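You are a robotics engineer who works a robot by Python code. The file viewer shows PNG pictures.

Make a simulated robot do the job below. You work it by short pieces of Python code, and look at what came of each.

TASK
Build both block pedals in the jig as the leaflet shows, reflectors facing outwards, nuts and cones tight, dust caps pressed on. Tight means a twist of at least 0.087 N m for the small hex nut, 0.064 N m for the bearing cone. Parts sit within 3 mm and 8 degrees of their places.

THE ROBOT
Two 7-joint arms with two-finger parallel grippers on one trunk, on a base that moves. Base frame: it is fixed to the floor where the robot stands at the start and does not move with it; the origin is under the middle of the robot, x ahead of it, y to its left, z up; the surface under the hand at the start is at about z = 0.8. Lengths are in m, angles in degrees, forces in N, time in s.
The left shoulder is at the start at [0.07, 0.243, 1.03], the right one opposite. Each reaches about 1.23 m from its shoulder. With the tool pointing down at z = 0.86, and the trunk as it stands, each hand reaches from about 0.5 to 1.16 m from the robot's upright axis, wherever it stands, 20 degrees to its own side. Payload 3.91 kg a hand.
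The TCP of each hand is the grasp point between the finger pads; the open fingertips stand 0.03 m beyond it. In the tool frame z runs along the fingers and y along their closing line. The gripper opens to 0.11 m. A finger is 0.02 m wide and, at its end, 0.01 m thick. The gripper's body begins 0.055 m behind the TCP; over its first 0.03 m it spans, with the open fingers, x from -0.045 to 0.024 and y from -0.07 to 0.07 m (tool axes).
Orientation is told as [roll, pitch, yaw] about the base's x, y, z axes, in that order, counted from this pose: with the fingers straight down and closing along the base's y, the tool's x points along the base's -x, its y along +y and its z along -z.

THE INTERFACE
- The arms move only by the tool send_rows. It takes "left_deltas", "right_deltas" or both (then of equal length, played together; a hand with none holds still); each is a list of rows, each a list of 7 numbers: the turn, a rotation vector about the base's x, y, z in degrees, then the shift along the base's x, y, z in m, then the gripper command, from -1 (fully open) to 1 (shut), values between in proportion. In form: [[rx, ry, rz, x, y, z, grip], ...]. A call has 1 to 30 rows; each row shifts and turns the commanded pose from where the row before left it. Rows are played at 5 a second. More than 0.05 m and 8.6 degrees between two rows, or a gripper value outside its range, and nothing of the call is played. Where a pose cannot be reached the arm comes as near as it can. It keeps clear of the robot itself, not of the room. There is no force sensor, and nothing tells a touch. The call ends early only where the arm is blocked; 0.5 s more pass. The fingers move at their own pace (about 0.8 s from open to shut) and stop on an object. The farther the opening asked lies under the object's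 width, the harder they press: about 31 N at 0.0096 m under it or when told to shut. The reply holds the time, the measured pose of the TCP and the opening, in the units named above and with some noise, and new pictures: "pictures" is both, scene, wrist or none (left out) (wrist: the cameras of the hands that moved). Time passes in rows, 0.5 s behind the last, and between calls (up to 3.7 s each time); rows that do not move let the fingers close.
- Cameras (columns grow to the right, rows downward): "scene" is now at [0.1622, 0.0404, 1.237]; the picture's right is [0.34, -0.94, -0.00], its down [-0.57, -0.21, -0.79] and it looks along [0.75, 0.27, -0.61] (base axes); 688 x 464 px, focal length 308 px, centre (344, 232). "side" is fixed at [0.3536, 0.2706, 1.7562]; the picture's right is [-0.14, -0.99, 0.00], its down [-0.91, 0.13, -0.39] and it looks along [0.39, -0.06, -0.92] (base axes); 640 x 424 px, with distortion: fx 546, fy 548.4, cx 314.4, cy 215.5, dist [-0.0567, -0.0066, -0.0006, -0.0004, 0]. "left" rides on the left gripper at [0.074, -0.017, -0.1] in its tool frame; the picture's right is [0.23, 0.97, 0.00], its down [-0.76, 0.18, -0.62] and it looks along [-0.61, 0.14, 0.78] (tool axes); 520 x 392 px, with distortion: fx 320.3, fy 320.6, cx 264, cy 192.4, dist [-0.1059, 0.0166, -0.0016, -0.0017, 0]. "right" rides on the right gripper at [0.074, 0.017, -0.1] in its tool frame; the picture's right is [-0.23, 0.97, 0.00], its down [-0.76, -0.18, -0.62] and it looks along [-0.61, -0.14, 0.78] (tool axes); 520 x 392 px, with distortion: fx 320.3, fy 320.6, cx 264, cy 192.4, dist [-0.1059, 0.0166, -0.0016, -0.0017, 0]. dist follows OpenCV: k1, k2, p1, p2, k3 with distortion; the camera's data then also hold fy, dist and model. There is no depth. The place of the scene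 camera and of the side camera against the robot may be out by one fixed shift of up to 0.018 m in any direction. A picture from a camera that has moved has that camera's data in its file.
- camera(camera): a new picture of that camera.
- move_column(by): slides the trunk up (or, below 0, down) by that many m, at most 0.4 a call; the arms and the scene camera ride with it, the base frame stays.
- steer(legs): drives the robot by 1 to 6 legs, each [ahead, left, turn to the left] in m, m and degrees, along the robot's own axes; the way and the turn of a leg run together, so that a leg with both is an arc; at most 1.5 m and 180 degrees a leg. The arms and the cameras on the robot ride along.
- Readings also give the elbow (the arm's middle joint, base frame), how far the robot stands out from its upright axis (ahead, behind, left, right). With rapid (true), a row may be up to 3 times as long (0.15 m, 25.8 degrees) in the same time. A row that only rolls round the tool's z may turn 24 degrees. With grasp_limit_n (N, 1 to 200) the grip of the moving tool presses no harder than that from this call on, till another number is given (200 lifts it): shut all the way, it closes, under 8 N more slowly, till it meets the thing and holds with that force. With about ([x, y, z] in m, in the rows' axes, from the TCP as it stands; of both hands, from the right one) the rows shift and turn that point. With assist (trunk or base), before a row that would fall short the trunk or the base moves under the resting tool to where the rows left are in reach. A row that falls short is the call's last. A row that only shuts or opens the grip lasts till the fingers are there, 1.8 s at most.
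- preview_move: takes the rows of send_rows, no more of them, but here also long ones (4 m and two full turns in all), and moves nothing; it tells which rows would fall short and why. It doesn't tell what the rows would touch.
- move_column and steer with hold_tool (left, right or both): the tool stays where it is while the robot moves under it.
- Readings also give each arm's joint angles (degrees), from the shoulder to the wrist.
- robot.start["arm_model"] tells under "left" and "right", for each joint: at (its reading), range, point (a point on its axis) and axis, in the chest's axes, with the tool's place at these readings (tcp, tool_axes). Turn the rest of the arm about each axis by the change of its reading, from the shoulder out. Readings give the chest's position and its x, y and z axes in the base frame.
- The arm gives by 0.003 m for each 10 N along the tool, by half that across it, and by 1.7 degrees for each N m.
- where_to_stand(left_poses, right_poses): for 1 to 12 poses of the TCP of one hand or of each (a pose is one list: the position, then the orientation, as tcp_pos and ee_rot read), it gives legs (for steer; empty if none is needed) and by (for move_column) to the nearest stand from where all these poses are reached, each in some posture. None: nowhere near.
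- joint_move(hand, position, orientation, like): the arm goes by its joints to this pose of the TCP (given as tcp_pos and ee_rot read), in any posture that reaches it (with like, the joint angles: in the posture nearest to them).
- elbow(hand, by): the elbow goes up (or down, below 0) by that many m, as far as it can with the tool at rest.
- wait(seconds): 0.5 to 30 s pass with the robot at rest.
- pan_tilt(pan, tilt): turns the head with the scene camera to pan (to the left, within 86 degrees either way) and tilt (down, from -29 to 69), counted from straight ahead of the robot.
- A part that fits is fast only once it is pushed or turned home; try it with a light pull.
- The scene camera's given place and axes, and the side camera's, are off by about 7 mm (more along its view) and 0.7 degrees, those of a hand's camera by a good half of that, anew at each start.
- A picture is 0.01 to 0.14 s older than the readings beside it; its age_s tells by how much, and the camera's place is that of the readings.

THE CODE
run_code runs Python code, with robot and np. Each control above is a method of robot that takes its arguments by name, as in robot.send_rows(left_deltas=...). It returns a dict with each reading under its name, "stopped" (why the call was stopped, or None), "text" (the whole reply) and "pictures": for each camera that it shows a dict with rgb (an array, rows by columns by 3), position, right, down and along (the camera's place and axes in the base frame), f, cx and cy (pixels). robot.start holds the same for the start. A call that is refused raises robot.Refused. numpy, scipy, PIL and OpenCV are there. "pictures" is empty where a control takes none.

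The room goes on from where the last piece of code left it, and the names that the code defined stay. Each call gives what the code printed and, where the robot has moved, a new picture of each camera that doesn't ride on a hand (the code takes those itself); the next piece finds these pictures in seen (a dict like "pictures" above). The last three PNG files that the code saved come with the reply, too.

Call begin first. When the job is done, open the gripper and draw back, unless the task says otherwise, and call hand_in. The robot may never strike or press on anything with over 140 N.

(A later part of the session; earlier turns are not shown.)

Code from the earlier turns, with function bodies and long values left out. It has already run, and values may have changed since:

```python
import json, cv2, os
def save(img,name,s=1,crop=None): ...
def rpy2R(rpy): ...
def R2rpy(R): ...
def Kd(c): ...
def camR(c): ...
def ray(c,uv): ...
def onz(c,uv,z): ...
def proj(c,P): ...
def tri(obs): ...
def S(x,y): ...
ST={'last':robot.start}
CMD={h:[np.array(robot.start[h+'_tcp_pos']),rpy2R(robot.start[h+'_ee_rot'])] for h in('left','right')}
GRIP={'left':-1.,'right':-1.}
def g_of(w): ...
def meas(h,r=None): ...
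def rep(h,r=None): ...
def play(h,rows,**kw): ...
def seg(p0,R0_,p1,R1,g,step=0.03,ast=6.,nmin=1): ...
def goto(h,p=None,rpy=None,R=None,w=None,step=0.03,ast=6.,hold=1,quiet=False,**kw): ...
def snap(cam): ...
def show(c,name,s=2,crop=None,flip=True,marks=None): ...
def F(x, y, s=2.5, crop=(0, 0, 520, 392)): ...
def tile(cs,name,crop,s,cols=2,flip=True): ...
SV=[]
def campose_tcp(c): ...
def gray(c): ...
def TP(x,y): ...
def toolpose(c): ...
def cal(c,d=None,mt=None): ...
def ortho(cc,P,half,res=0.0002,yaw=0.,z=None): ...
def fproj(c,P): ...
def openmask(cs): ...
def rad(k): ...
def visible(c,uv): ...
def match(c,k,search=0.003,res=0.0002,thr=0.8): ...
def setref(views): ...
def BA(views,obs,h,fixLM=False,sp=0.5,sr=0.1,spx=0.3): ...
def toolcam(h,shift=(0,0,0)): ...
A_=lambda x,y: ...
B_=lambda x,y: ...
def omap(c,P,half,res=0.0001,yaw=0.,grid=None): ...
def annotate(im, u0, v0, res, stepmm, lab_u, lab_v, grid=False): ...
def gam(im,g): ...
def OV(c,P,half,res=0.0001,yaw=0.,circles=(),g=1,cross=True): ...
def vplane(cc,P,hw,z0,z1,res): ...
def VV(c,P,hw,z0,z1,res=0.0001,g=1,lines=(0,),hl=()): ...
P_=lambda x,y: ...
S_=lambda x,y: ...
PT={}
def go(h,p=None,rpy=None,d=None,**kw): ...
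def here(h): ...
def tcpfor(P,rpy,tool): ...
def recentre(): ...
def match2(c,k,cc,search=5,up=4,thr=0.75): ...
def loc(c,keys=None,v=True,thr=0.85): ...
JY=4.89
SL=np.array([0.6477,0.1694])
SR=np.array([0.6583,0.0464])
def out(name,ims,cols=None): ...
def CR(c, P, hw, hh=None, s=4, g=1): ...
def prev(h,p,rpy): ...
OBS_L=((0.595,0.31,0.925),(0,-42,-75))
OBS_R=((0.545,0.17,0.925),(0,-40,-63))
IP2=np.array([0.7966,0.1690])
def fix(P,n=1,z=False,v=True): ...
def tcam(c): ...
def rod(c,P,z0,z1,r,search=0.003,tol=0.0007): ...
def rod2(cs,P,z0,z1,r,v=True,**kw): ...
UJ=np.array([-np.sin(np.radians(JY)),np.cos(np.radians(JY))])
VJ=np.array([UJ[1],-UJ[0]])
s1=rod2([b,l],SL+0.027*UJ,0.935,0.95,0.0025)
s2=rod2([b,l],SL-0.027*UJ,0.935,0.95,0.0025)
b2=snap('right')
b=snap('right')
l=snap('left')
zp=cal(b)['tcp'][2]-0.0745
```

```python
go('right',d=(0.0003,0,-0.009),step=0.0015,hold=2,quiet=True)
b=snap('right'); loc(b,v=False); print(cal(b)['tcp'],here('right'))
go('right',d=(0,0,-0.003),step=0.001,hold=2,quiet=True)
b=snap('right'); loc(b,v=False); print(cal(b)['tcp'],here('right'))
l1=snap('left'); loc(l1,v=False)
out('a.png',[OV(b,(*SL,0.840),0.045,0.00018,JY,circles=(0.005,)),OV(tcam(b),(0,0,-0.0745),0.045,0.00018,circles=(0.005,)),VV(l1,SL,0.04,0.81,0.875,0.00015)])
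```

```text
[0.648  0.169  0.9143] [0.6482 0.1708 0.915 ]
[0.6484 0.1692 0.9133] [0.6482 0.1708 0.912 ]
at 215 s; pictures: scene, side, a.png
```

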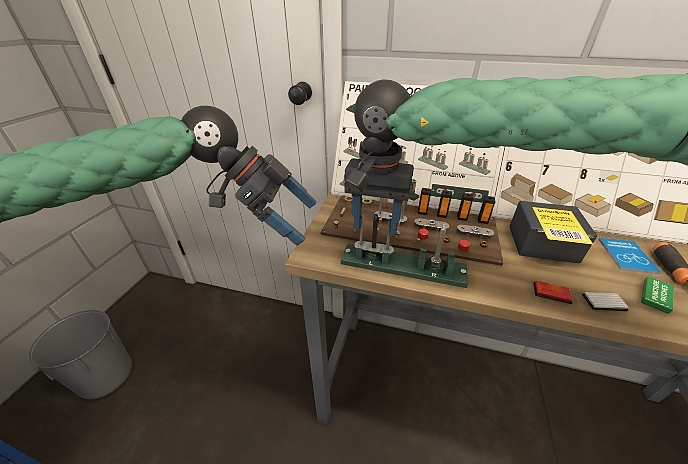

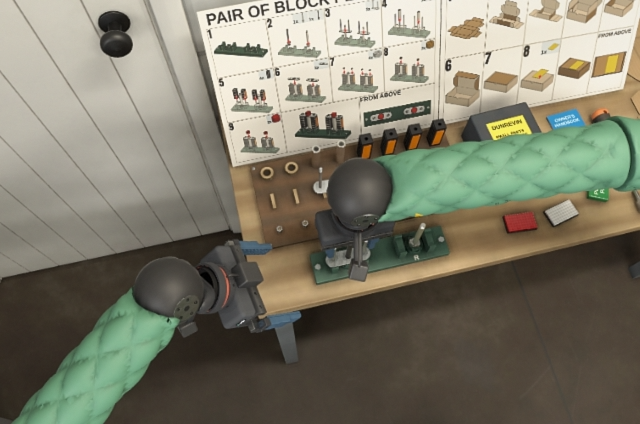

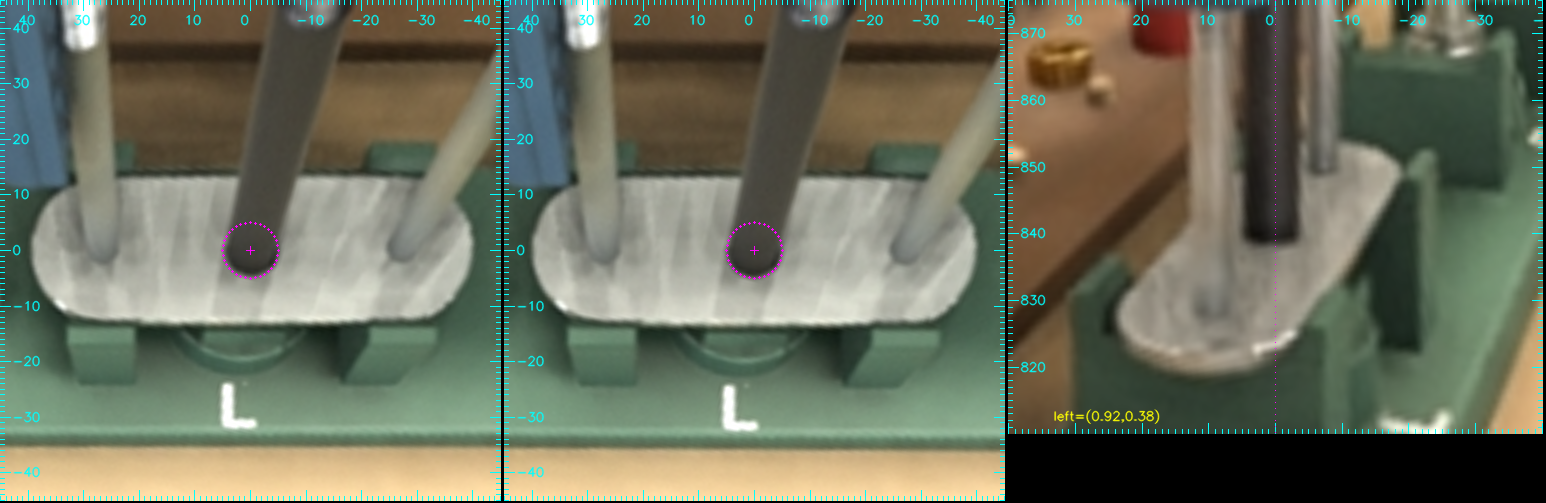

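```python
go('right',d=(0,0,0.002),hold=1,quiet=True)
go('right',w=0.078,hold=4,quiet=True)
go('right',d=(0,0,0.06),step=0.015,quiet=True)
go('right',(IP2[0],IP2[1]+0.001,0.965),(0,0,0.3),hold=2,quiet=True)
go('left',(0.535,0.28,0.925),(0,-40,-70),quiet=True); go('left',*OBS_R)
go('right',(IP2[0],IP2[1]+0.001,0.895),step=0.012,hold=3,quiet=True); fix(IP2,2)
a0=snap('right'); loc(a0)
go('right',w=0.064,hold=3,quiet=True)
go('right',w=0.0,hold=6)
a=snap('right'); loc(a,v=False)
go('right',d=(0,0,0.015),step=0.004,quiet=True)
go('right',d=(0,0,0.10),step=0.02,quiet=True)
go('right',(SR[0],SR[1]+0.001,1.01),(0,0,JY),step=0.02,hold=2,quiet=True)
go('right',d=(0,0,-0.009),step=0.004,hold=3); fix(SR+[0.0002,0.0002])
b=snap('right'); l=snap('left'); loc(b); loc(l); print(cal(b)['tcp'])
zp=cal(b)['tcp'][2]-0.0745
out('a.png',[OV(tcam(b),(0,0,-0.0745),0.042,0.0002,circles=(0.005,))]+[VV(c,SR+s*0.027*UJ,0.008,0.92,0.96,0.0001) for s in(1,-1) for c in (b,l)]+[VV(l,SR,0.008,0.89,0.93,0.0001),VV(b,SR,0.008,0.84,0.88,0.0001)])
```

```text
t=223 left pos=[0.5441 0.1693 0.9237] rot=[-0.3, -40.4, -63.0] open=0.11 err(mm)=[-1.5 -1.8  1. ] rerr=[-0.5  0.  -0.2] j=[75.2, 68.4, -66.5, 141.7, 86.8, -60.3, 10.7] stop=None
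fix [0.95 1.08 0.  ]
fix [-0.3  -0.69  0.  ]
right loc d [-0.92 -1.33 -0.41  0.01  0.03 -0.01] {'peg1': 0.19, 'peg2': 0.15, 'hA': 0.17, 'hB': 0.19, 'hC': 0.29}
t=230 right pos=[0.7976 0.1689 0.8936] rot=[0.1, 0.1, 0.5] open=0.059 err(mm)=[-0.2 -2.5  1.5] rerr=[0.1 0.1 0.2] j=[99.6, 9.9, -96.1, 83.1, -80.3, 86.5, -108.1] stop=None
t=237 right pos=[0.6568 0.046  1.0001] rot=[0.0, 0.1, 5.1] open=0.059 err(mm)=[-2.  -2.5  2. ] rerr=[-0.   0.1  0.2] j=[107.2, 26.1, -91.1, 109.0, -73.9, 90.9, -102.2] stop=None
fix [ 0.04 -0.09  0.  ]
right loc d [ 0.16 -0.71 -0.62 -0.06  0.   -0.02] {'boltR': 0.08, 'R': 0.04, 'peg2': 0.13, 'nut2': 0.08, 'nut4': 0.23, 'hA': 0.19, 'hB': 0.08, 'hC': 0.01}
left loc d [0.51 0.11 0.21 0.   0.01 0.05] {'R': 0.15, 'hC': 0.14}
[0.6585 0.0467 1.0004]
at 237 s; pictures: scene, side, a.png
```

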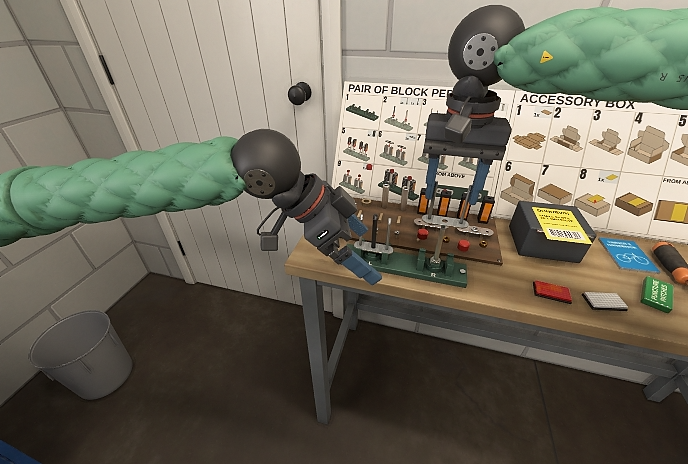

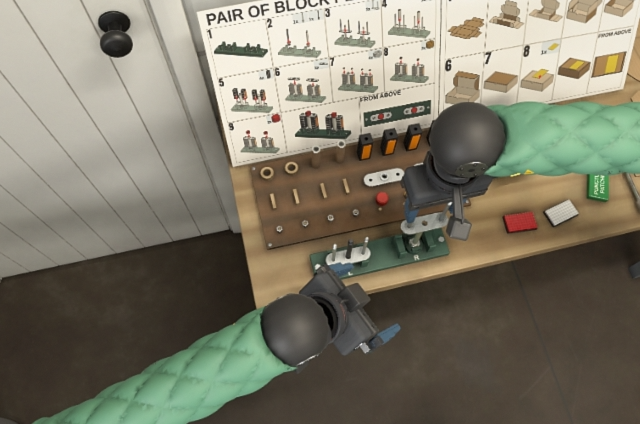

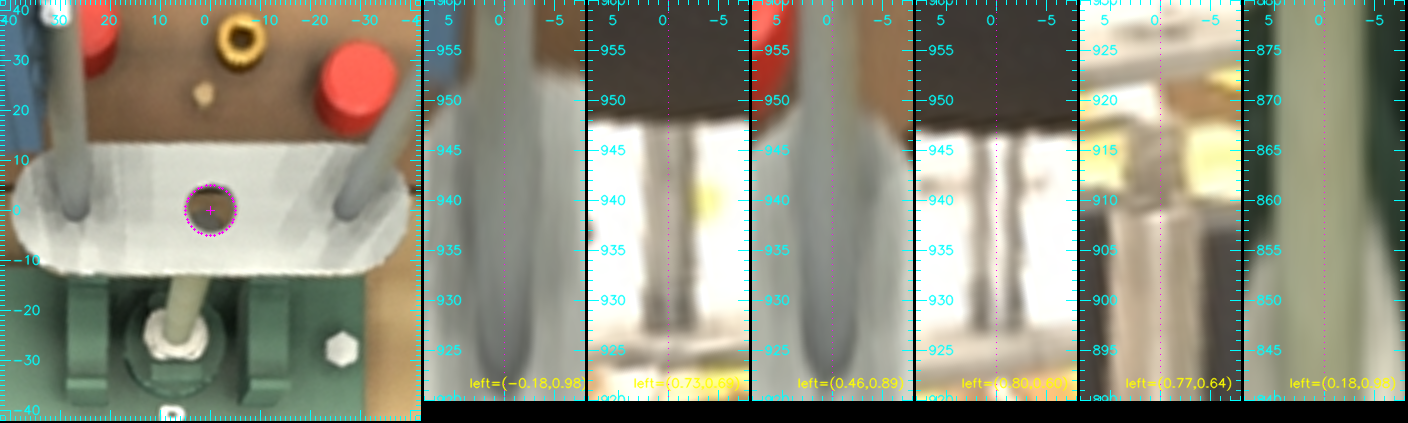

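```python
go('right',d=(0.0004,0,-0.002),hold=2,quiet=True)
go('right',d=(0,0,-0.008),step=0.002,hold=2,quiet=True)
b=snap('right'); loc(b,v=False); print(cal(b)['tcp'],here('right'))
go('right',d=(0,0,-0.012),step=0.002,hold=2,quiet=True)
b2=snap('right'); loc(b2,v=False); print(cal(b2)['tcp'],here('right'))
ims=[OV(tcam(b),(0,0,-0.0745),0.016,0.0001,circles=(0.005,)),OV(tcam(b2),(0,0,-0.0745),0.016,0.0001,circles=(0.005,))]
if cal(b2)['tcp'][2]-here('right')[2]<0.001:
    go('right',d=(0,0,-0.027),step=0.004,hold=1,quiet=True); fix(SR+[0.0002,0.0002])
    go('right',d=(0,0,-0.028),step=0.004,hold=2,quiet=True); fix(SR+[0.0002,0.0002])
    b=snap('right'); loc(b); print(cal(b)['tcp'])
    ims.append(OV(b,(*SR,cal(b)['tcp'][2]-0.0745),0.045,0.0002,JY,circles=(0.005,)))
out('a.png',ims)
```

```text
[0.6587 0.0471 0.9902] [0.6587 0.0474 0.991 ]
[0.6589 0.0465 0.9782] [0.6587 0.0474 0.979 ]
fix [-0.15 -0.06  0.  ]
fix [-0.79 -0.56  0.  ]
right loc d [ 0.72 -0.41 -0.99 -0.    0.   -0.05] {'boltR': 0.3, 'R': 0.1, 'peg2': 0.05, 'sFR': 0.13, 'nut4': 0.12}
[0.6586 0.0464 0.923 ]
at 245 s; pictures: scene, side, a.png
```

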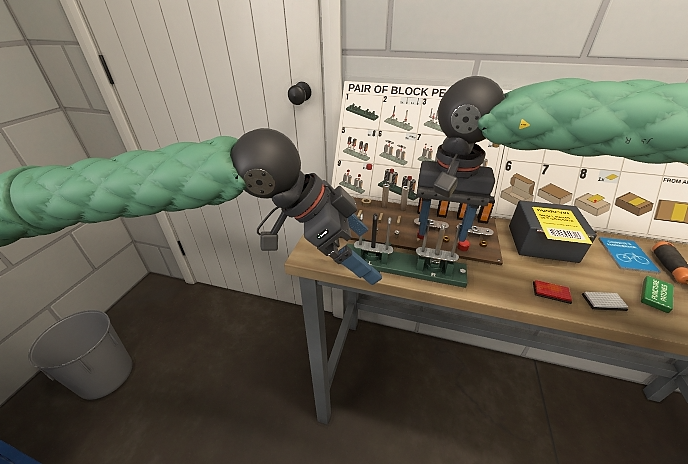

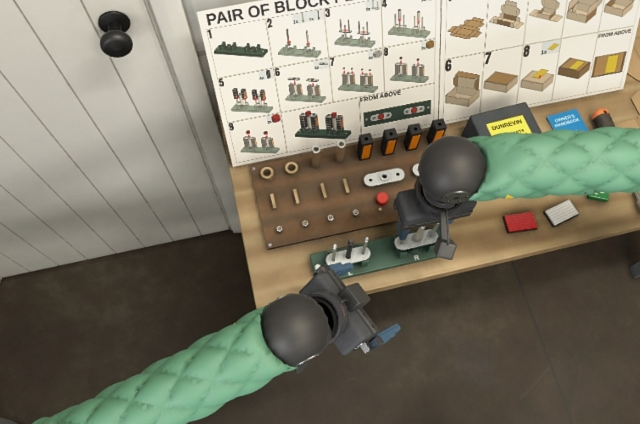

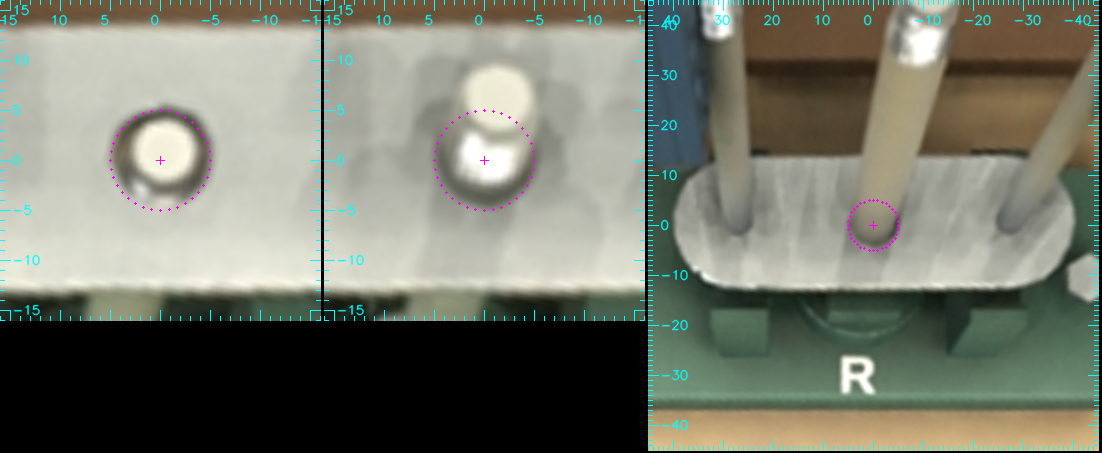

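```python
go('right',d=(0,0,-0.009),step=0.0015,hold=2,quiet=True)
b=snap('right'); loc(b,v=False); print(cal(b)['tcp'],here('right'))
go('right',d=(0,0,-0.003),step=0.001,hold=2,quiet=True)
b=snap('right'); loc(b,v=False); print(cal(b)['tcp'],here('right'))
go('right',d=(0,0,0.002),hold=1,quiet=True)
go('right',w=0.078,hold=4,quiet=True)
go('right',d=(0,0,0.06),step=0.015,quiet=True)
l1=snap('left'); loc(l1,v=False)
go('right',(0.80,0.10,0.965),w=0.11,hold=3,quiet=True); a1=snap('right'); loc(a1)
go('right',(0.80,0.17,0.965),hold=3,quiet=True); a2=snap('right'); loc(a2)
show(l1,'b.png',2,(60,0,460,250))
out('a.png',[OV(c,(*PT[k][:2],0.872),0.012,0.00008,circles=(0.007,0.0045)) for k in('tube1','tube2') for c in (a2,a1,SV[0])],cols=6)
```

```text
[0.6585 0.0464 0.9144] [0.6579 0.0468 0.915 ]
[0.6584 0.046  0.9127] [0.6579 0.0468 0.912 ]
right loc d [-0.58 -0.24 -1.72  0.06 -0.03  0.02] {'sFR': 0.8, 'hA': 0.18, 'hB': 0.12, 'hC': 0.18, 'hD': 0.4}
right loc d [-0.73 -0.38 -0.83  0.04  0.02 -0.03] {'peg2': 0.18, 'hA': 0.23, 'hB': 0.12, 'hC': 0.01, 'hD': 0.09}
at 254 s; pictures: scene, side, b.png, a.png
```

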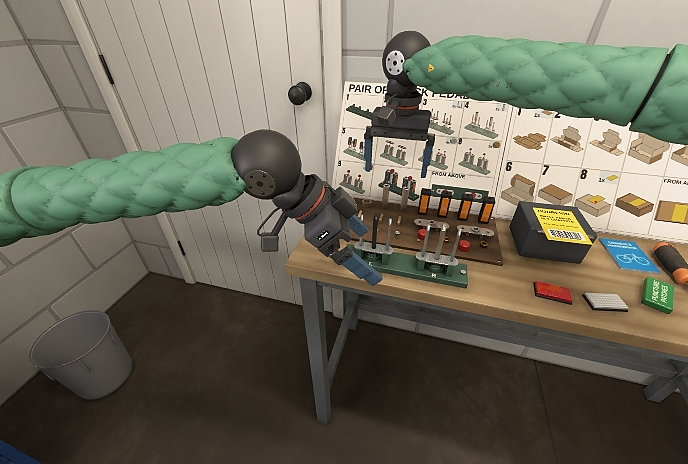

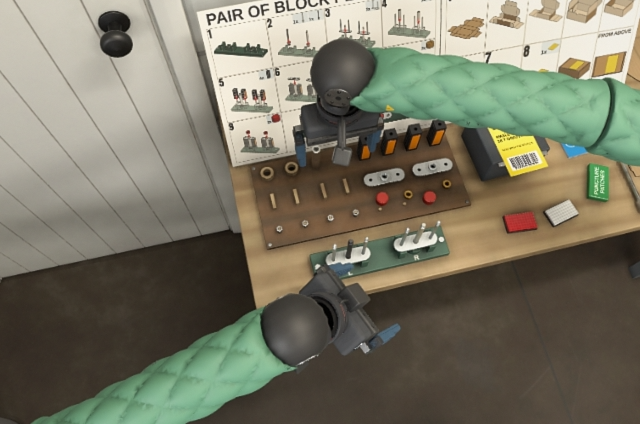

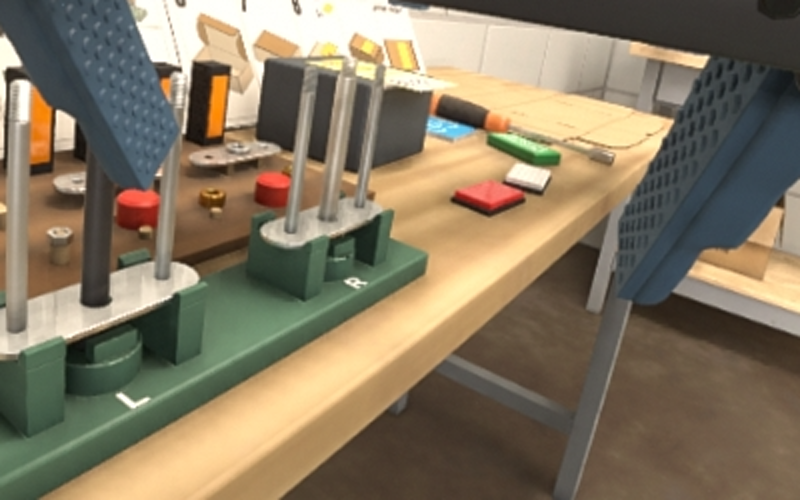

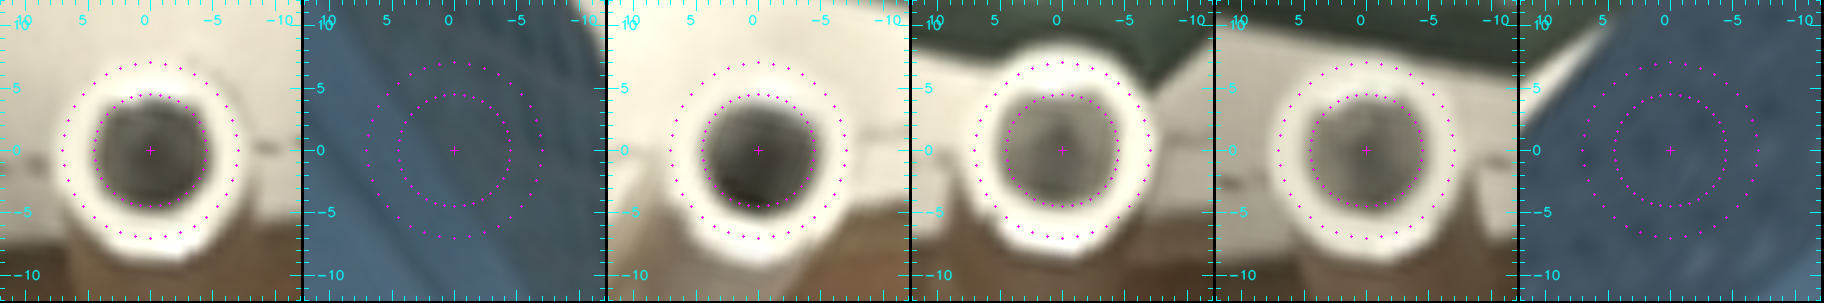

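```python
T1=np.array([0.8494,0.1966]); T2=np.array([0.8532,0.1486])
go('right',(T2[0]+0.0005,T2[1]+0.0008,0.95),(0,0,JY),w=0.036,quiet=True)
go('right',(T2[0]+0.0005,T2[1]+0.0008,0.886),step=0.012,hold=3)
a=snap('right'); loc(a); print(cal(a)['tcp'])
out('a.png',[CR(a,(*T2,0.86),90,80,2.5),OV(tcam(a),(0,0,-0.0135),0.016,0.00008,circles=(0.008,0.005)),VV(tcam(a),(0,0),0.016,-0.085,-0.005,0.0002)])
```

```text
t=257 right pos=[0.8523 0.1488 0.8844] rot=[-0.2, 0.0, 5.1] open=0.0361 err(mm)=[-1.9 -1.7  1.3] rerr=[-0.2 -0.   0.2] j=[97.7, 9.5, -95.8, 75.9, -82.0, 87.1, -119.3] stop=None
right loc d [-1.02 -0.6  -0.03 -0.01  0.02  0.01] {'hA': 0.13, 'hB': 0.06}
[0.8527 0.1488 0.886 ]
at 257 s; pictures: scene, side, a.png
```

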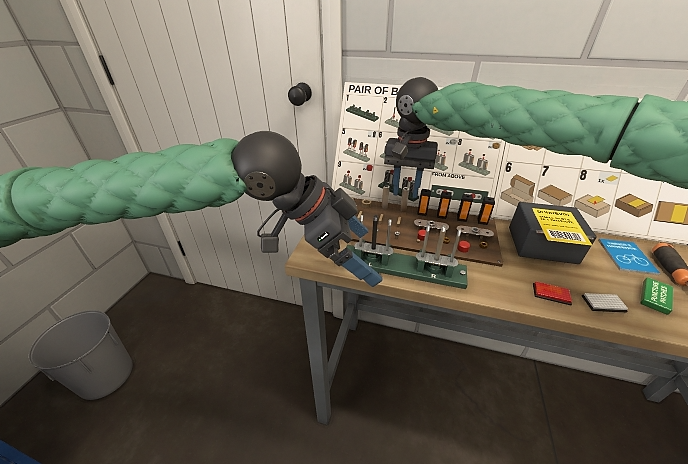

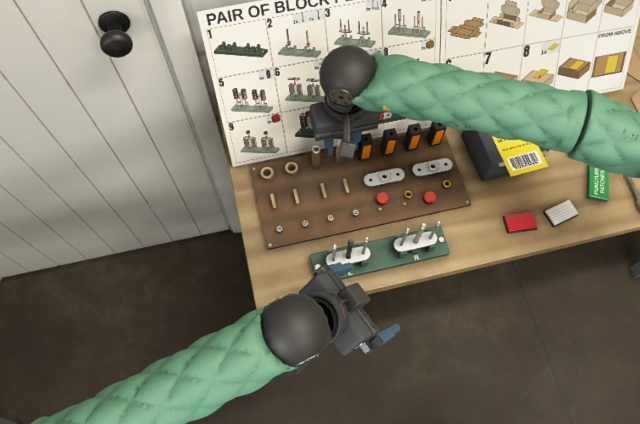

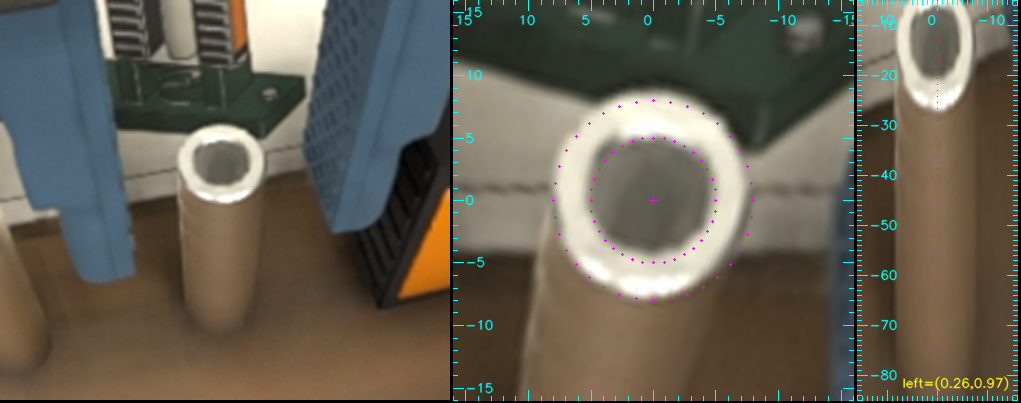

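```python
go('right',d=(0.0003,0.0002,0),w=0.021,hold=3,quiet=True)
go('right',w=0.0,hold=5)
go('right',d=(0,0,0.015),step=0.004,quiet=True)
go('right',d=(0,0,0.11),step=0.02,quiet=True)
go('right',(SR[0],SR[1]+0.001,1.011),(0,0,JY),step=0.025,hold=2,quiet=True)
go('right',d=(0,0,-0.009),step=0.004,hold=3); fix(SR+[0.0002,0.0002])
b=snap('right'); l=snap('left'); loc(b); loc(l); print(cal(b)['tcp'])
out('a.png',[OV(tcam(b),(0,0,-0.0135),0.012,0.00008,circles=(0.008,0.005)),VV(b,SR,0.014,0.85,0.99,0.00022),VV(l,SR,0.014,0.89,0.95,0.0001)])
```

```text
t=260 right pos=[0.8528 0.1486 0.8839] rot=[0.0, 0.1, 5.3] open=0.015 err(mm)=[-1.7 -2.1  0.8] rerr=[-0.   0.1  0.4] j=[97.6, 9.5, -95.8, 75.8, -82.0, 87.1, -119.4] stop=None
t=267 right pos=[0.6564 0.0457 1.0005] rot=[0.0, 0.1, 5.3] open=0.015 err(mm)=[-2.4 -2.8  1.4] rerr=[-0.   0.1  0.4] j=[106.8, 26.1, -90.7, 108.9, -74.0, 91.2, -102.3] stop=None
fix [-0.33  0.23  0.  ]
right loc d [ 0.27 -1.04 -1.09 -0.07  0.01 -0.11] {'boltR': 0.08, 'R': 0.07, 'peg1': 0.08, 'nut2': 0.12, 'nut4': 0.24, 'hA': 0.07}
left loc d [0.54 0.17 0.19 0.01 0.02 0.06] {'R': 0.15, 'hC': 0.16}
[0.6582 0.0466 1.0009]
at 268 s; pictures: scene, side, a.png
```

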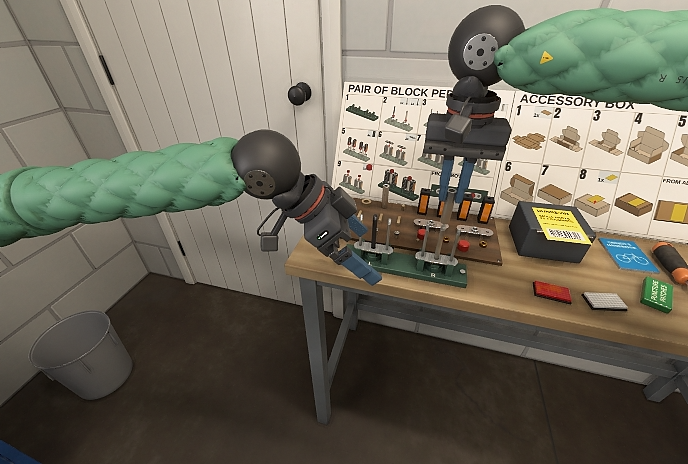

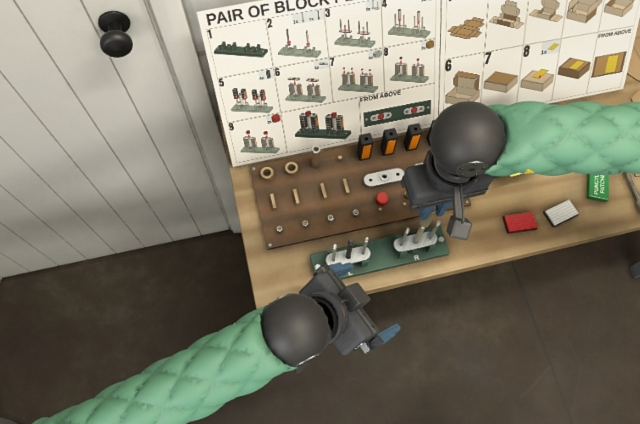

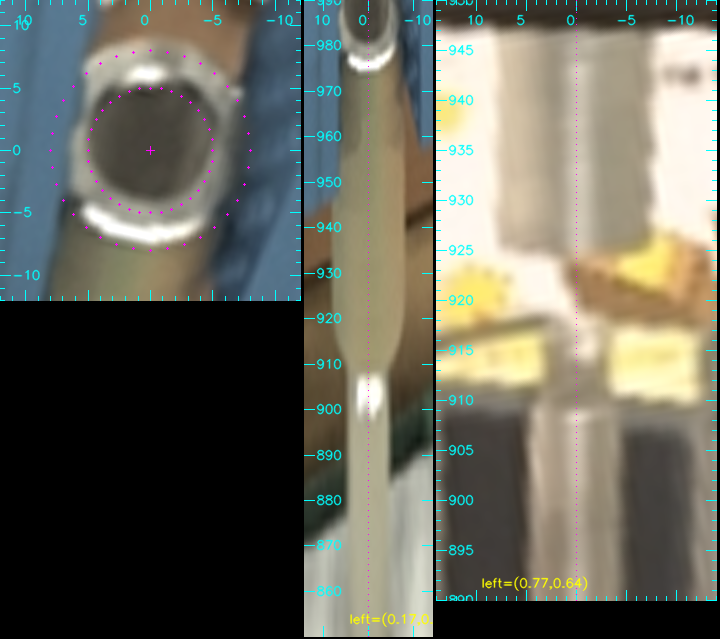

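```python
def probe(v=True):
    c=snap('right'); d=loc(c,v=False); t=cal(c)['tcp']; e=(t-here('right'))*1000
    if v: print('  tcp',t,'lag',e.round(2),'open',ST['last']['right_opening'])
    return c,t,e
def slide(P,zs,step=0.003,lim=1.0,recentre=True):
    for z in zs:
        go('right',d=(0,0,z-here('right')[2]),step=step,hold=2,quiet=True)
        c,t,e=probe()
        if e[2]>lim: print('held back'); return False,c
        if recentre and c.get('d') is not None:
            x=np.array(P)-t[:2]
            if np.abs(x).max()>0.0003: go('right',d=(x[0]*0.8,x[1]*0.8,0),hold=1,quiet=True)
    return True,c
ok,c=slide(SR,[0.991,0.980],step=0.002)
ims=[OV(tcam(c),(0,0,-0.0135),0.012,0.00008,circles=(0.008,0.005))]
if ok: ok,c=slide(SR,[0.955,0.93,0.918,0.9145])
l=snap('left'); loc(l,v=False)
out('a.png',ims+[OV(tcam(c),(0,0,-0.0135),0.012,0.00008,circles=(0.008,0.005)),VV(l,SR,0.03,0.825,0.925,0.00018)])
```

```text
tcp [0.6588 0.047  0.9897] lag [ 0.87 -0.64 -1.28] open 0.015
  tcp [0.6576 0.046  0.9794] lag [ 0.04 -1.17 -0.6 ] open 0.015
  tcp [0.6586 0.0459 0.9539] lag [ 0.48 -1.58 -1.1 ] open 0.015
  tcp [0.6587 0.047  0.9289] lag [ 0.84 -0.89 -1.07] open 0.015
  tcp [0.6578 0.0462 0.9164] lag [ 0.3  -1.18 -1.58] open 0.015
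  tcp [0.6588 0.047  0.9151] lag [ 0.89 -0.57  0.58] open 0.015
at 281 s; pictures: scene, side, a.png
```

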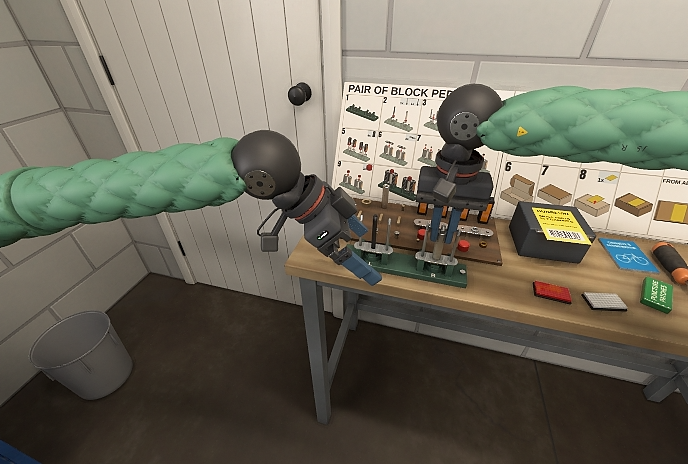

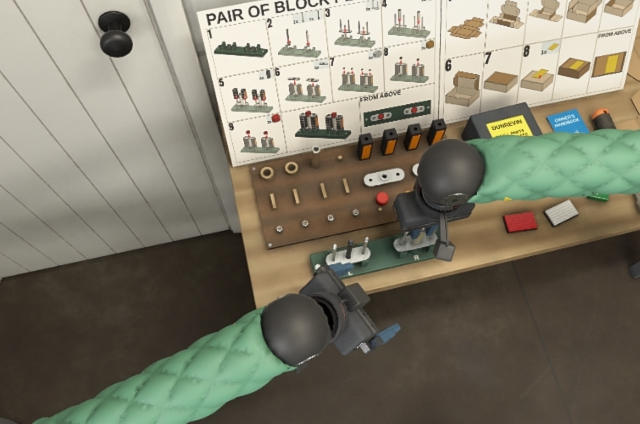

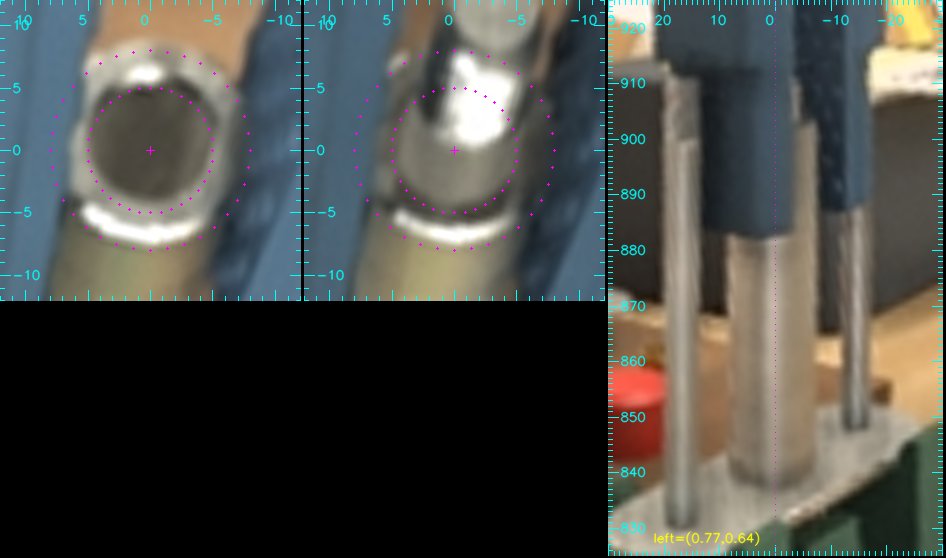

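```python
go('right',d=(0,0,0.001),hold=1,quiet=True)
go('right',w=0.020,hold=4)
go('right',d=(0,0,0.05),step=0.01,quiet=True)
go('right',(T1[0]+0.001,T1[1]+0.001,0.96),(0,0,JY),w=0.036,quiet=True)
go('left',(0.535,0.28,0.925),(0,-40,-70),quiet=True); go('left',*OBS_L,quiet=True)
go('right',(T1[0]+0.001,T1[1]+0.001,0.886),step=0.012,hold=3,quiet=True)
a,t,e=probe()
out('a.png',[OV(tcam(a),(0,0,-0.0135),0.016,0.00008,circles=(0.0075,0.005))])
```

```text
t=284 right pos=[0.6581 0.0456 0.9146] rot=[0.0, 0.1, 5.2] open=0.0202 err(mm)=[ 0.1 -2.5  2. ] rerr=[-0.   0.1  0.3] j=[102.2, 26.3, -94.8, 111.1, -79.9, 86.6, -101.1] stop=None
  tcp [0.8487 0.1975 0.886 ] lag [-1.74 -0.15 -0.03] open 0.0361
at 292 s; pictures: scene, side, a.png
```

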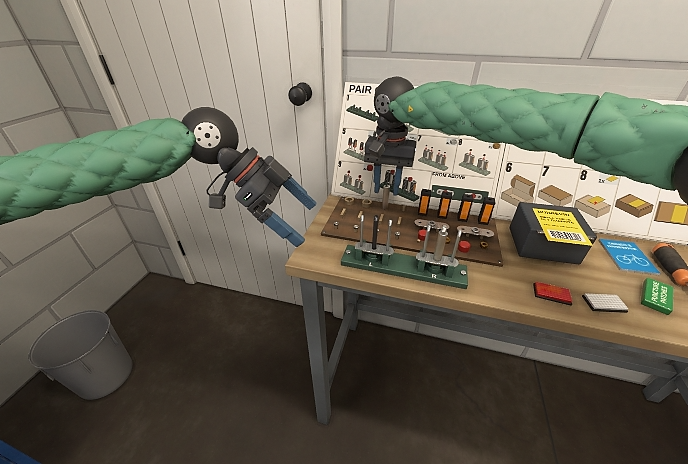

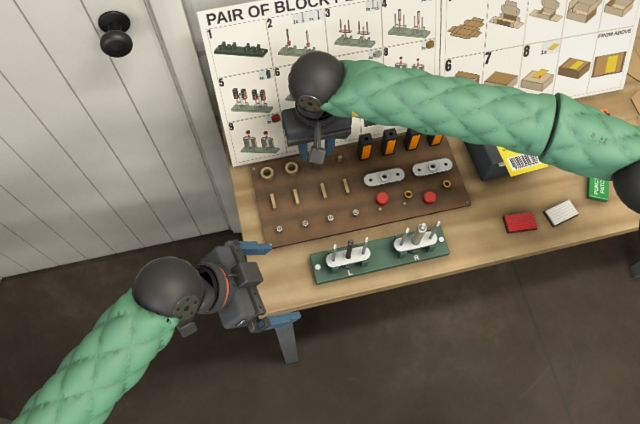

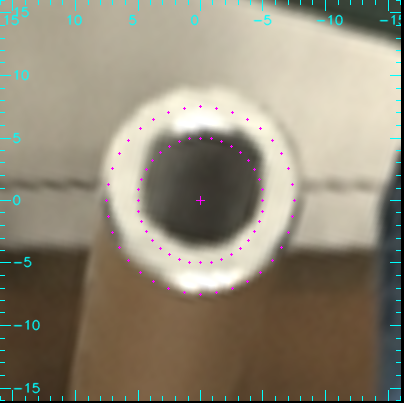

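```python
go('right',d=(0.0005,-0.0002,0),w=0.021,hold=3,quiet=True)
go('right',w=0.0,hold=5)
go('right',d=(0,0,0.015),step=0.004,quiet=True)
go('right',d=(0,0,0.11),step=0.02,quiet=True)
go('right',(SL[0],SL[1]+0.001,1.011),(0,0,JY),step=0.025,hold=2,quiet=True)
go('right',d=(0,0,-0.009),step=0.004,hold=3,quiet=True); fix(SL+[0.0001,0.0002])
b,t,e=probe(); l=snap('left'); loc(l)
out('a.png',[OV(tcam(b),(0,0,-0.0135),0.012,0.00008,circles=(0.008,0.005)),VV(b,SL,0.014,0.87,0.96,0.00016),VV(l,SL,0.014,0.895,0.95,0.0001)])
```

```text
t=296 right pos=[0.8516 0.1966 0.8823] rot=[-0.1, -0.2, 5.2] open=0.0152 err(mm)=[ 0.2 -1.9 -0.8] rerr=[-0.1 -0.2  0.3] j=[97.6, 4.9, -95.9, 72.0, -81.7, 86.8, -118.6] stop=None
fix [0.21 0.25 0.  ]
  tcp [0.6477 0.1693 1.0008] lag [-0.23 -1.39 -1.2 ] open 0.0152
left loc d [ 0.65 -2.81 -0.28  0.03 -0.07 -0.01] {'L': 0.35, 'R': 0.04, 'sFL': 0.24}
at 304 s; pictures: scene, side, a.png
```

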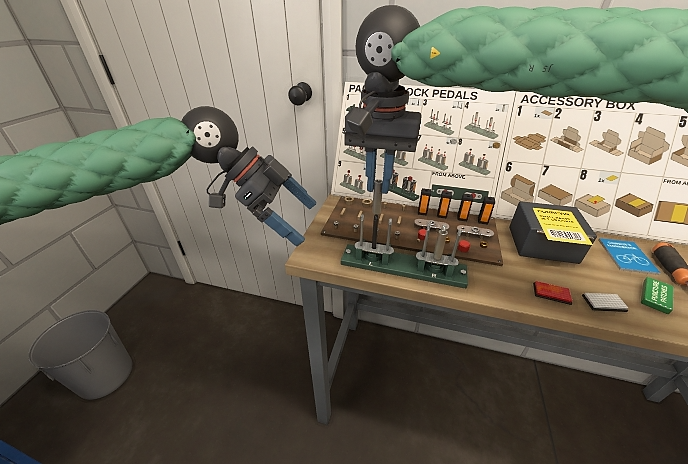

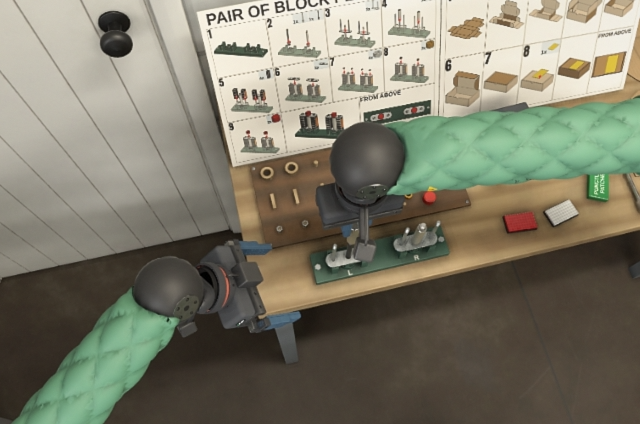

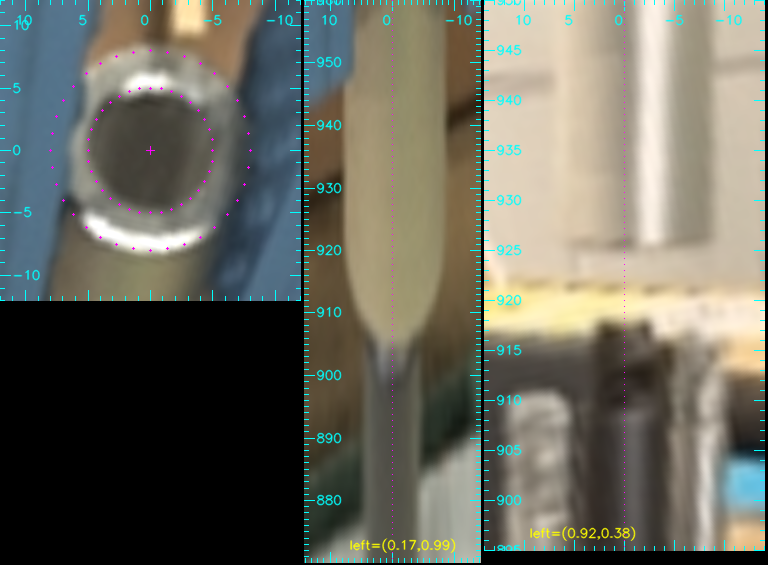

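```python
go('right',d=(0.0008,0.0003,-0.001),hold=1,quiet=True)
Pq=SL+[0.0007,0.0002]
ok,c=slide(Pq,[0.991,0.980],step=0.002)
ims=[OV(tcam(c),(0,0,-0.0135),0.012,0.00008,circles=(0.008,0.005))]
if ok: ok,c=slide(Pq,[0.955,0.93,0.918,0.9145])
l=snap('left'); loc(l,v=False)
out('a.png',ims+[OV(tcam(c),(0,0,-0.0135),0.012,0.00008,circles=(0.008,0.005)),VV(l,SL,0.03,0.825,0.925,0.0002)])
if here('right')[2]<0.916:
    go('right',d=(0,0,0.001),hold=1,quiet=True)
    go('right',w=0.020,hold=4,quiet=True)
    go('right',d=(0,0,0.05),step=0.01,quiet=True)
    go('right',(0.81,0.07,0.965),w=0.11,hold=3,quiet=True); a1=snap('right'); loc(a1)
    go('right',(0.82,-0.025,0.965),hold=3,quiet=True); a2=snap('right'); loc(a2)
    out('b.png',[OV(c,(*PT[k][:2],0.872),0.02,0.0001,JY,circles=(0.003,),g=0.55) for k,c in(('b1',a1),('b2',a1),('b3',a2),('b4',a2))])
```

```text
tcp [0.6487 0.1696 0.989 ] lag [-0.05 -1.31 -1.96] open 0.0152
  tcp [0.6486 0.1695 0.9787] lag [-0.15 -1.5  -1.33] open 0.0152
  tcp [0.649  0.1694 0.9535] lag [ 0.33 -1.51 -1.53] open 0.0152
  tcp [0.6485 0.1691 0.9289] lag [ 0.27 -1.95 -1.06] open 0.0152
  tcp [0.6483 0.1703 0.9166] lag [ 0.14 -1.16 -1.39] open 0.0152
  tcp [0.6487 0.169  0.9146] lag [ 0.42 -1.89  0.11] open 0.0152
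right loc d [-1.07 -0.82 -0.33 -0.06  0.05  0.05] {'hA': 0.18, 'hB': 0.04, 'hC': 0.23, 'hD': 0.21}
right loc d [-0.26 -0.47 -0.87 -0.05  0.01 -0.01] {'hA': 0.08, 'hB': 0.11, 'hC': 0.05, 'hD': 0.11}
at 324 s; pictures: scene, side, a.png, b.png
```

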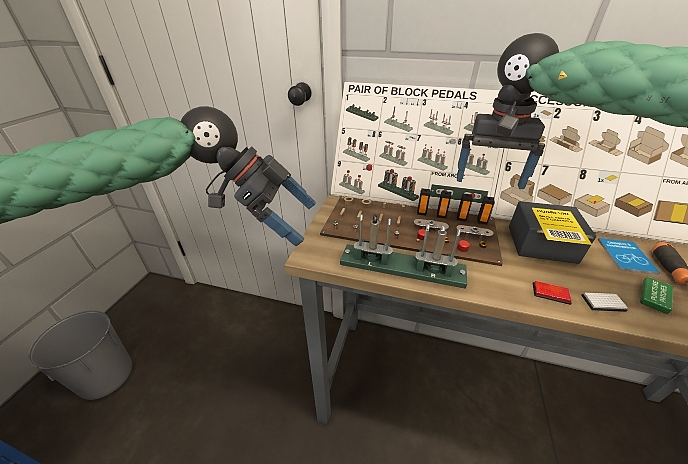

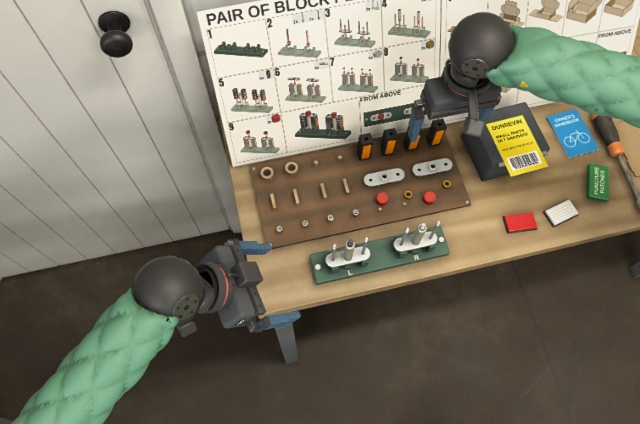

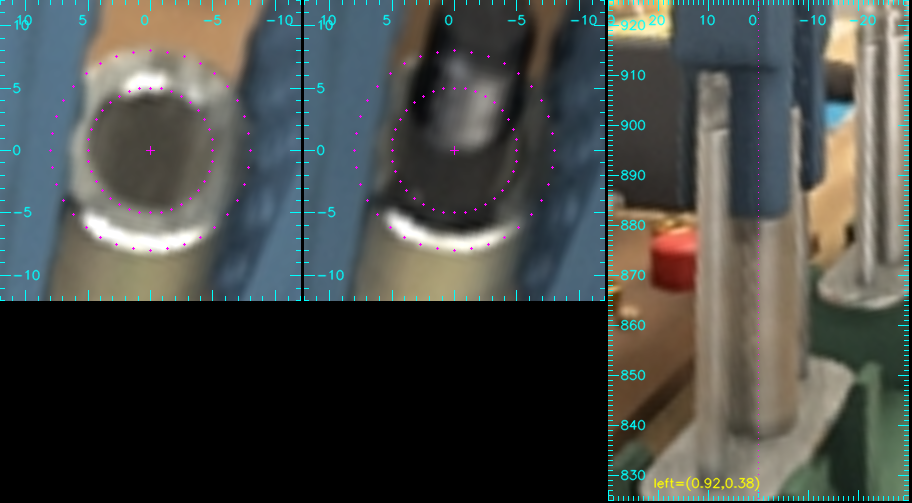

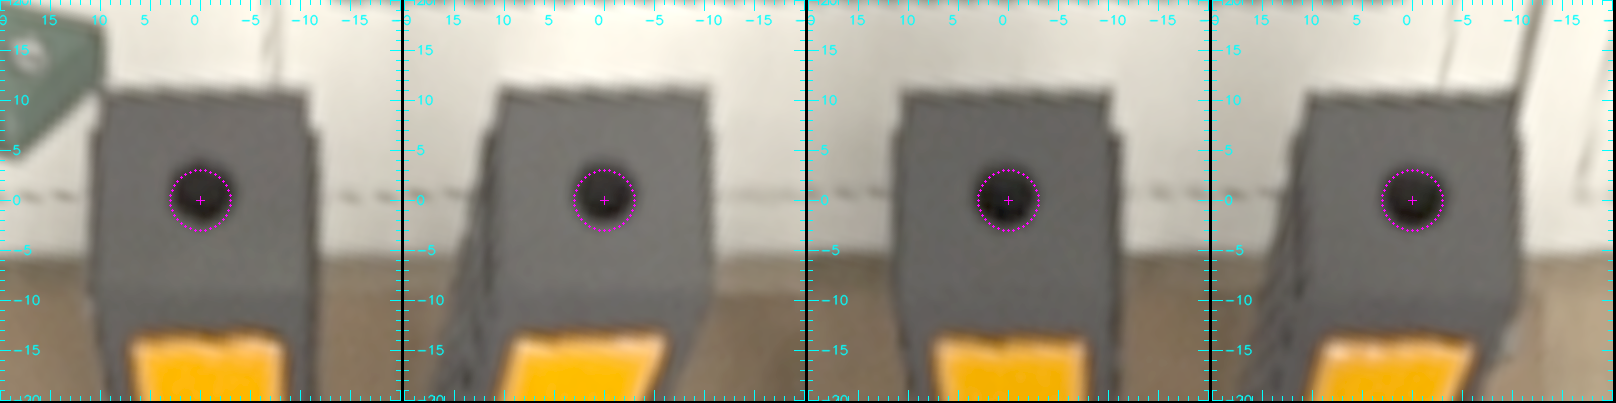

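```python
STUD={'LL':SL+0.027*UJ,'LR':SL-0.027*UJ,'RL':SR+0.027*UJ,'RR':SR-0.027*UJ}
for k in('LR','RR'):
    dp=list(np.array([*STUD[k],1.0])-here('right'))
    for name,turn in(('+90',[[0,0,90,0,0,0,-1]]),('-270',[[0,0,-90,0,0,0,-1]]*3)):
        print(k,name,robot.preview_move(right_deltas=[[0,0,0]+dp+[-1]]+turn+[[0,0,0,0,0,-0.095,-1]])['text'])
BK={'b1':np.array([0.8577,0.1014]),'b2':np.array([0.8617,0.0535]),'b3':np.array([0.8658,0.0058]),'b4':np.array([0.8699,-0.0418])}
def over_block(k):
    P=BK[k]
    go('right',(P[0]+0.001,P[1]+0.0007,0.95),(0,0,JY),w=0.036,ast=8,quiet=True)
    go('right',(P[0]+0.001,P[1]+0.0007,0.877),step=0.012,hold=3,quiet=True)
    a,t,e=probe(); return a,t
a,t=over_block('b1')
out('a.png',[CR(a,(*BK['b1'],0.86),90,80,2.5),OV(tcam(a),(0,0,0.8722-t[2]),0.02,0.0001,circles=(0.003,),g=0.55)])
```

```text
LR +90 right hand would fall short: row 2, 3 (row 2: joint 6, 7 at its end (1 is at the shoulder); short by 0.001 m and 13.0 degrees; another posture of the arm reaches the last pose; with assist the robot looks for a place from which the rows are in reach)
LR -270 every row is in reach
RR +90 right hand would fall short: row 2, 3 (row 2: joint 6, 7 at its end (1 is at the shoulder); short by 0.0 m and 18.0 degrees; another posture of the arm reaches the last pose; with assist the robot looks for a place from which the rows are in reach)
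RR -270 every row is in reach
  tcp [0.8571 0.1009 0.8769] lag [-1.56 -1.23 -0.08] open 0.0361
at 328 s; pictures: scene, side, a.png
```

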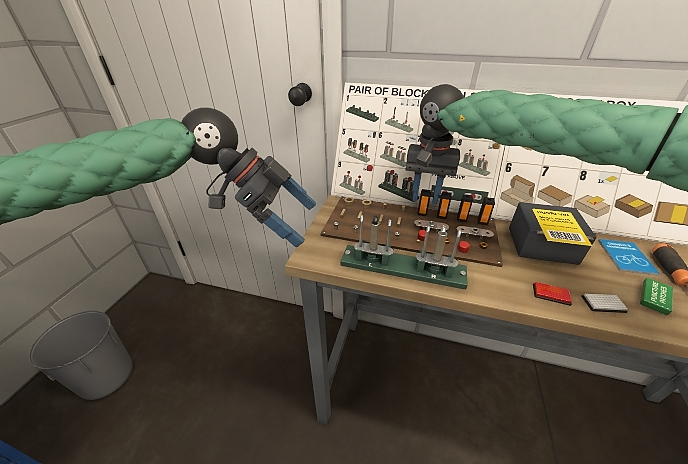

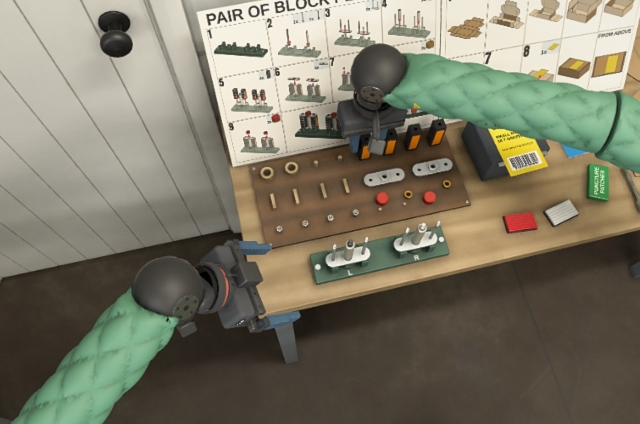

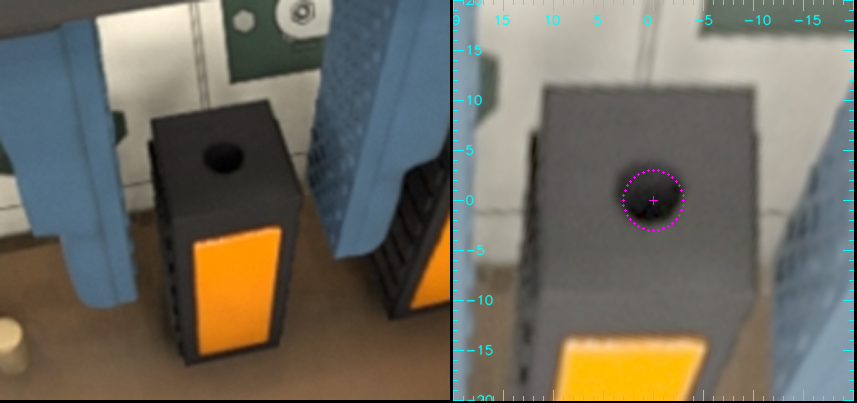

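```python
OBS_L2=((0.548,0.27,0.925),(0,-40,-55))
def yaw_now(h='right'): return R2rpy(CMD[h][1])[2]
def turn(deg,h='right',dp=(0,0,0),rate=20.,hold=1,g=None):
    n=int(np.ceil(abs(deg)/rate)); g=GRIP[h] if g is None else g
    ax=-CMD[h][1][:,2]
    return play(h,[list(ax*deg/n)+list(np.array(dp)/n)+[g]]*n+[[0]*6+[g]]*hold)
def take_block(dx,dy):
    d=dx*VJ+dy*UJ
    go('right',d=(d[0],d[1],0),w=0.027,hold=3,quiet=True)
    go('right',w=0.0,hold=5)
    go('right',d=(0,0,0.02),step=0.004,quiet=True)
    go('right',d=(0,0,0.105),step=0.02,quiet=True)
def present(k,deg,z=0.992):
    P=STUD[k]
    go('right',(P[0],P[1]+0.001,1.003),step=0.025,hold=1,quiet=True)
    turn(deg,rate=15)
    go('right',d=(0,0,z-here('right')[2]),step=0.004,hold=3); fix(P+[0.0001,0.0001],2)
def check_block(k):
    P=STUD[k]; b,t,e=probe(); l=snap('left'); loc(l)
    out('a.png',[OV(tcam(b),(0,0,-0.0047),0.014,0.0001,circles=(0.003,),g=0.55),VV(b,P,0.018,0.86,0.96,0.0002,g=0.7),VV(l,P,0.02,0.895,0.945,0.0001,g=0.7)])
    return b,l
take_block(0.0008,0.0004)
go('left',*OBS_L2)
present('LL',-90); b,l=check_block('LL')
```

```text
t=332 right pos=[0.8582 0.102  0.8761] rot=[0.2, 0.2, 5.3] open=0.0236 err(mm)=[-1.8 -1.6  2. ] rerr=[0.2 0.2 0.4] j=[97.0, 14.0, -95.9, 78.8, -82.7, 86.7, -120.9] stop=None
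t=336 left pos=[0.5483 0.2692 0.9255] rot=[0.0, -40.5, -54.9] open=0.11 err(mm)=[-0.3 -1.9  2.8] rerr=[-0.4 -0.3  0.1] j=[71.2, 81.5, -63.1, 140.9, 91.0, -56.9, 4.9] stop=None
t=342 right pos=[0.6443 0.1957 0.9907] rot=[0.0, -0.1, -84.9] open=0.0235 err(mm)=[-1.6 -2.7  1.6] rerr=[-0.1 -0.   0.2] j=[113.8, 10.0, -99.1, 99.4, -67.9, 81.9, -9.1] stop=None
fix [0.09 0.79 0.  ]
fix [0.07 0.76 0.  ]
  tcp [0.6452 0.1972 0.9909] lag [-0.39 -1.69 -1.11] open 0.0235
left loc d [ 2.43 -1.65  0.31  0.11 -0.03  0.04] {'R': 0.06, 'sFL': 0.32, 'hB': 0.9}
at 343 s; pictures: scene, side, a.png
```

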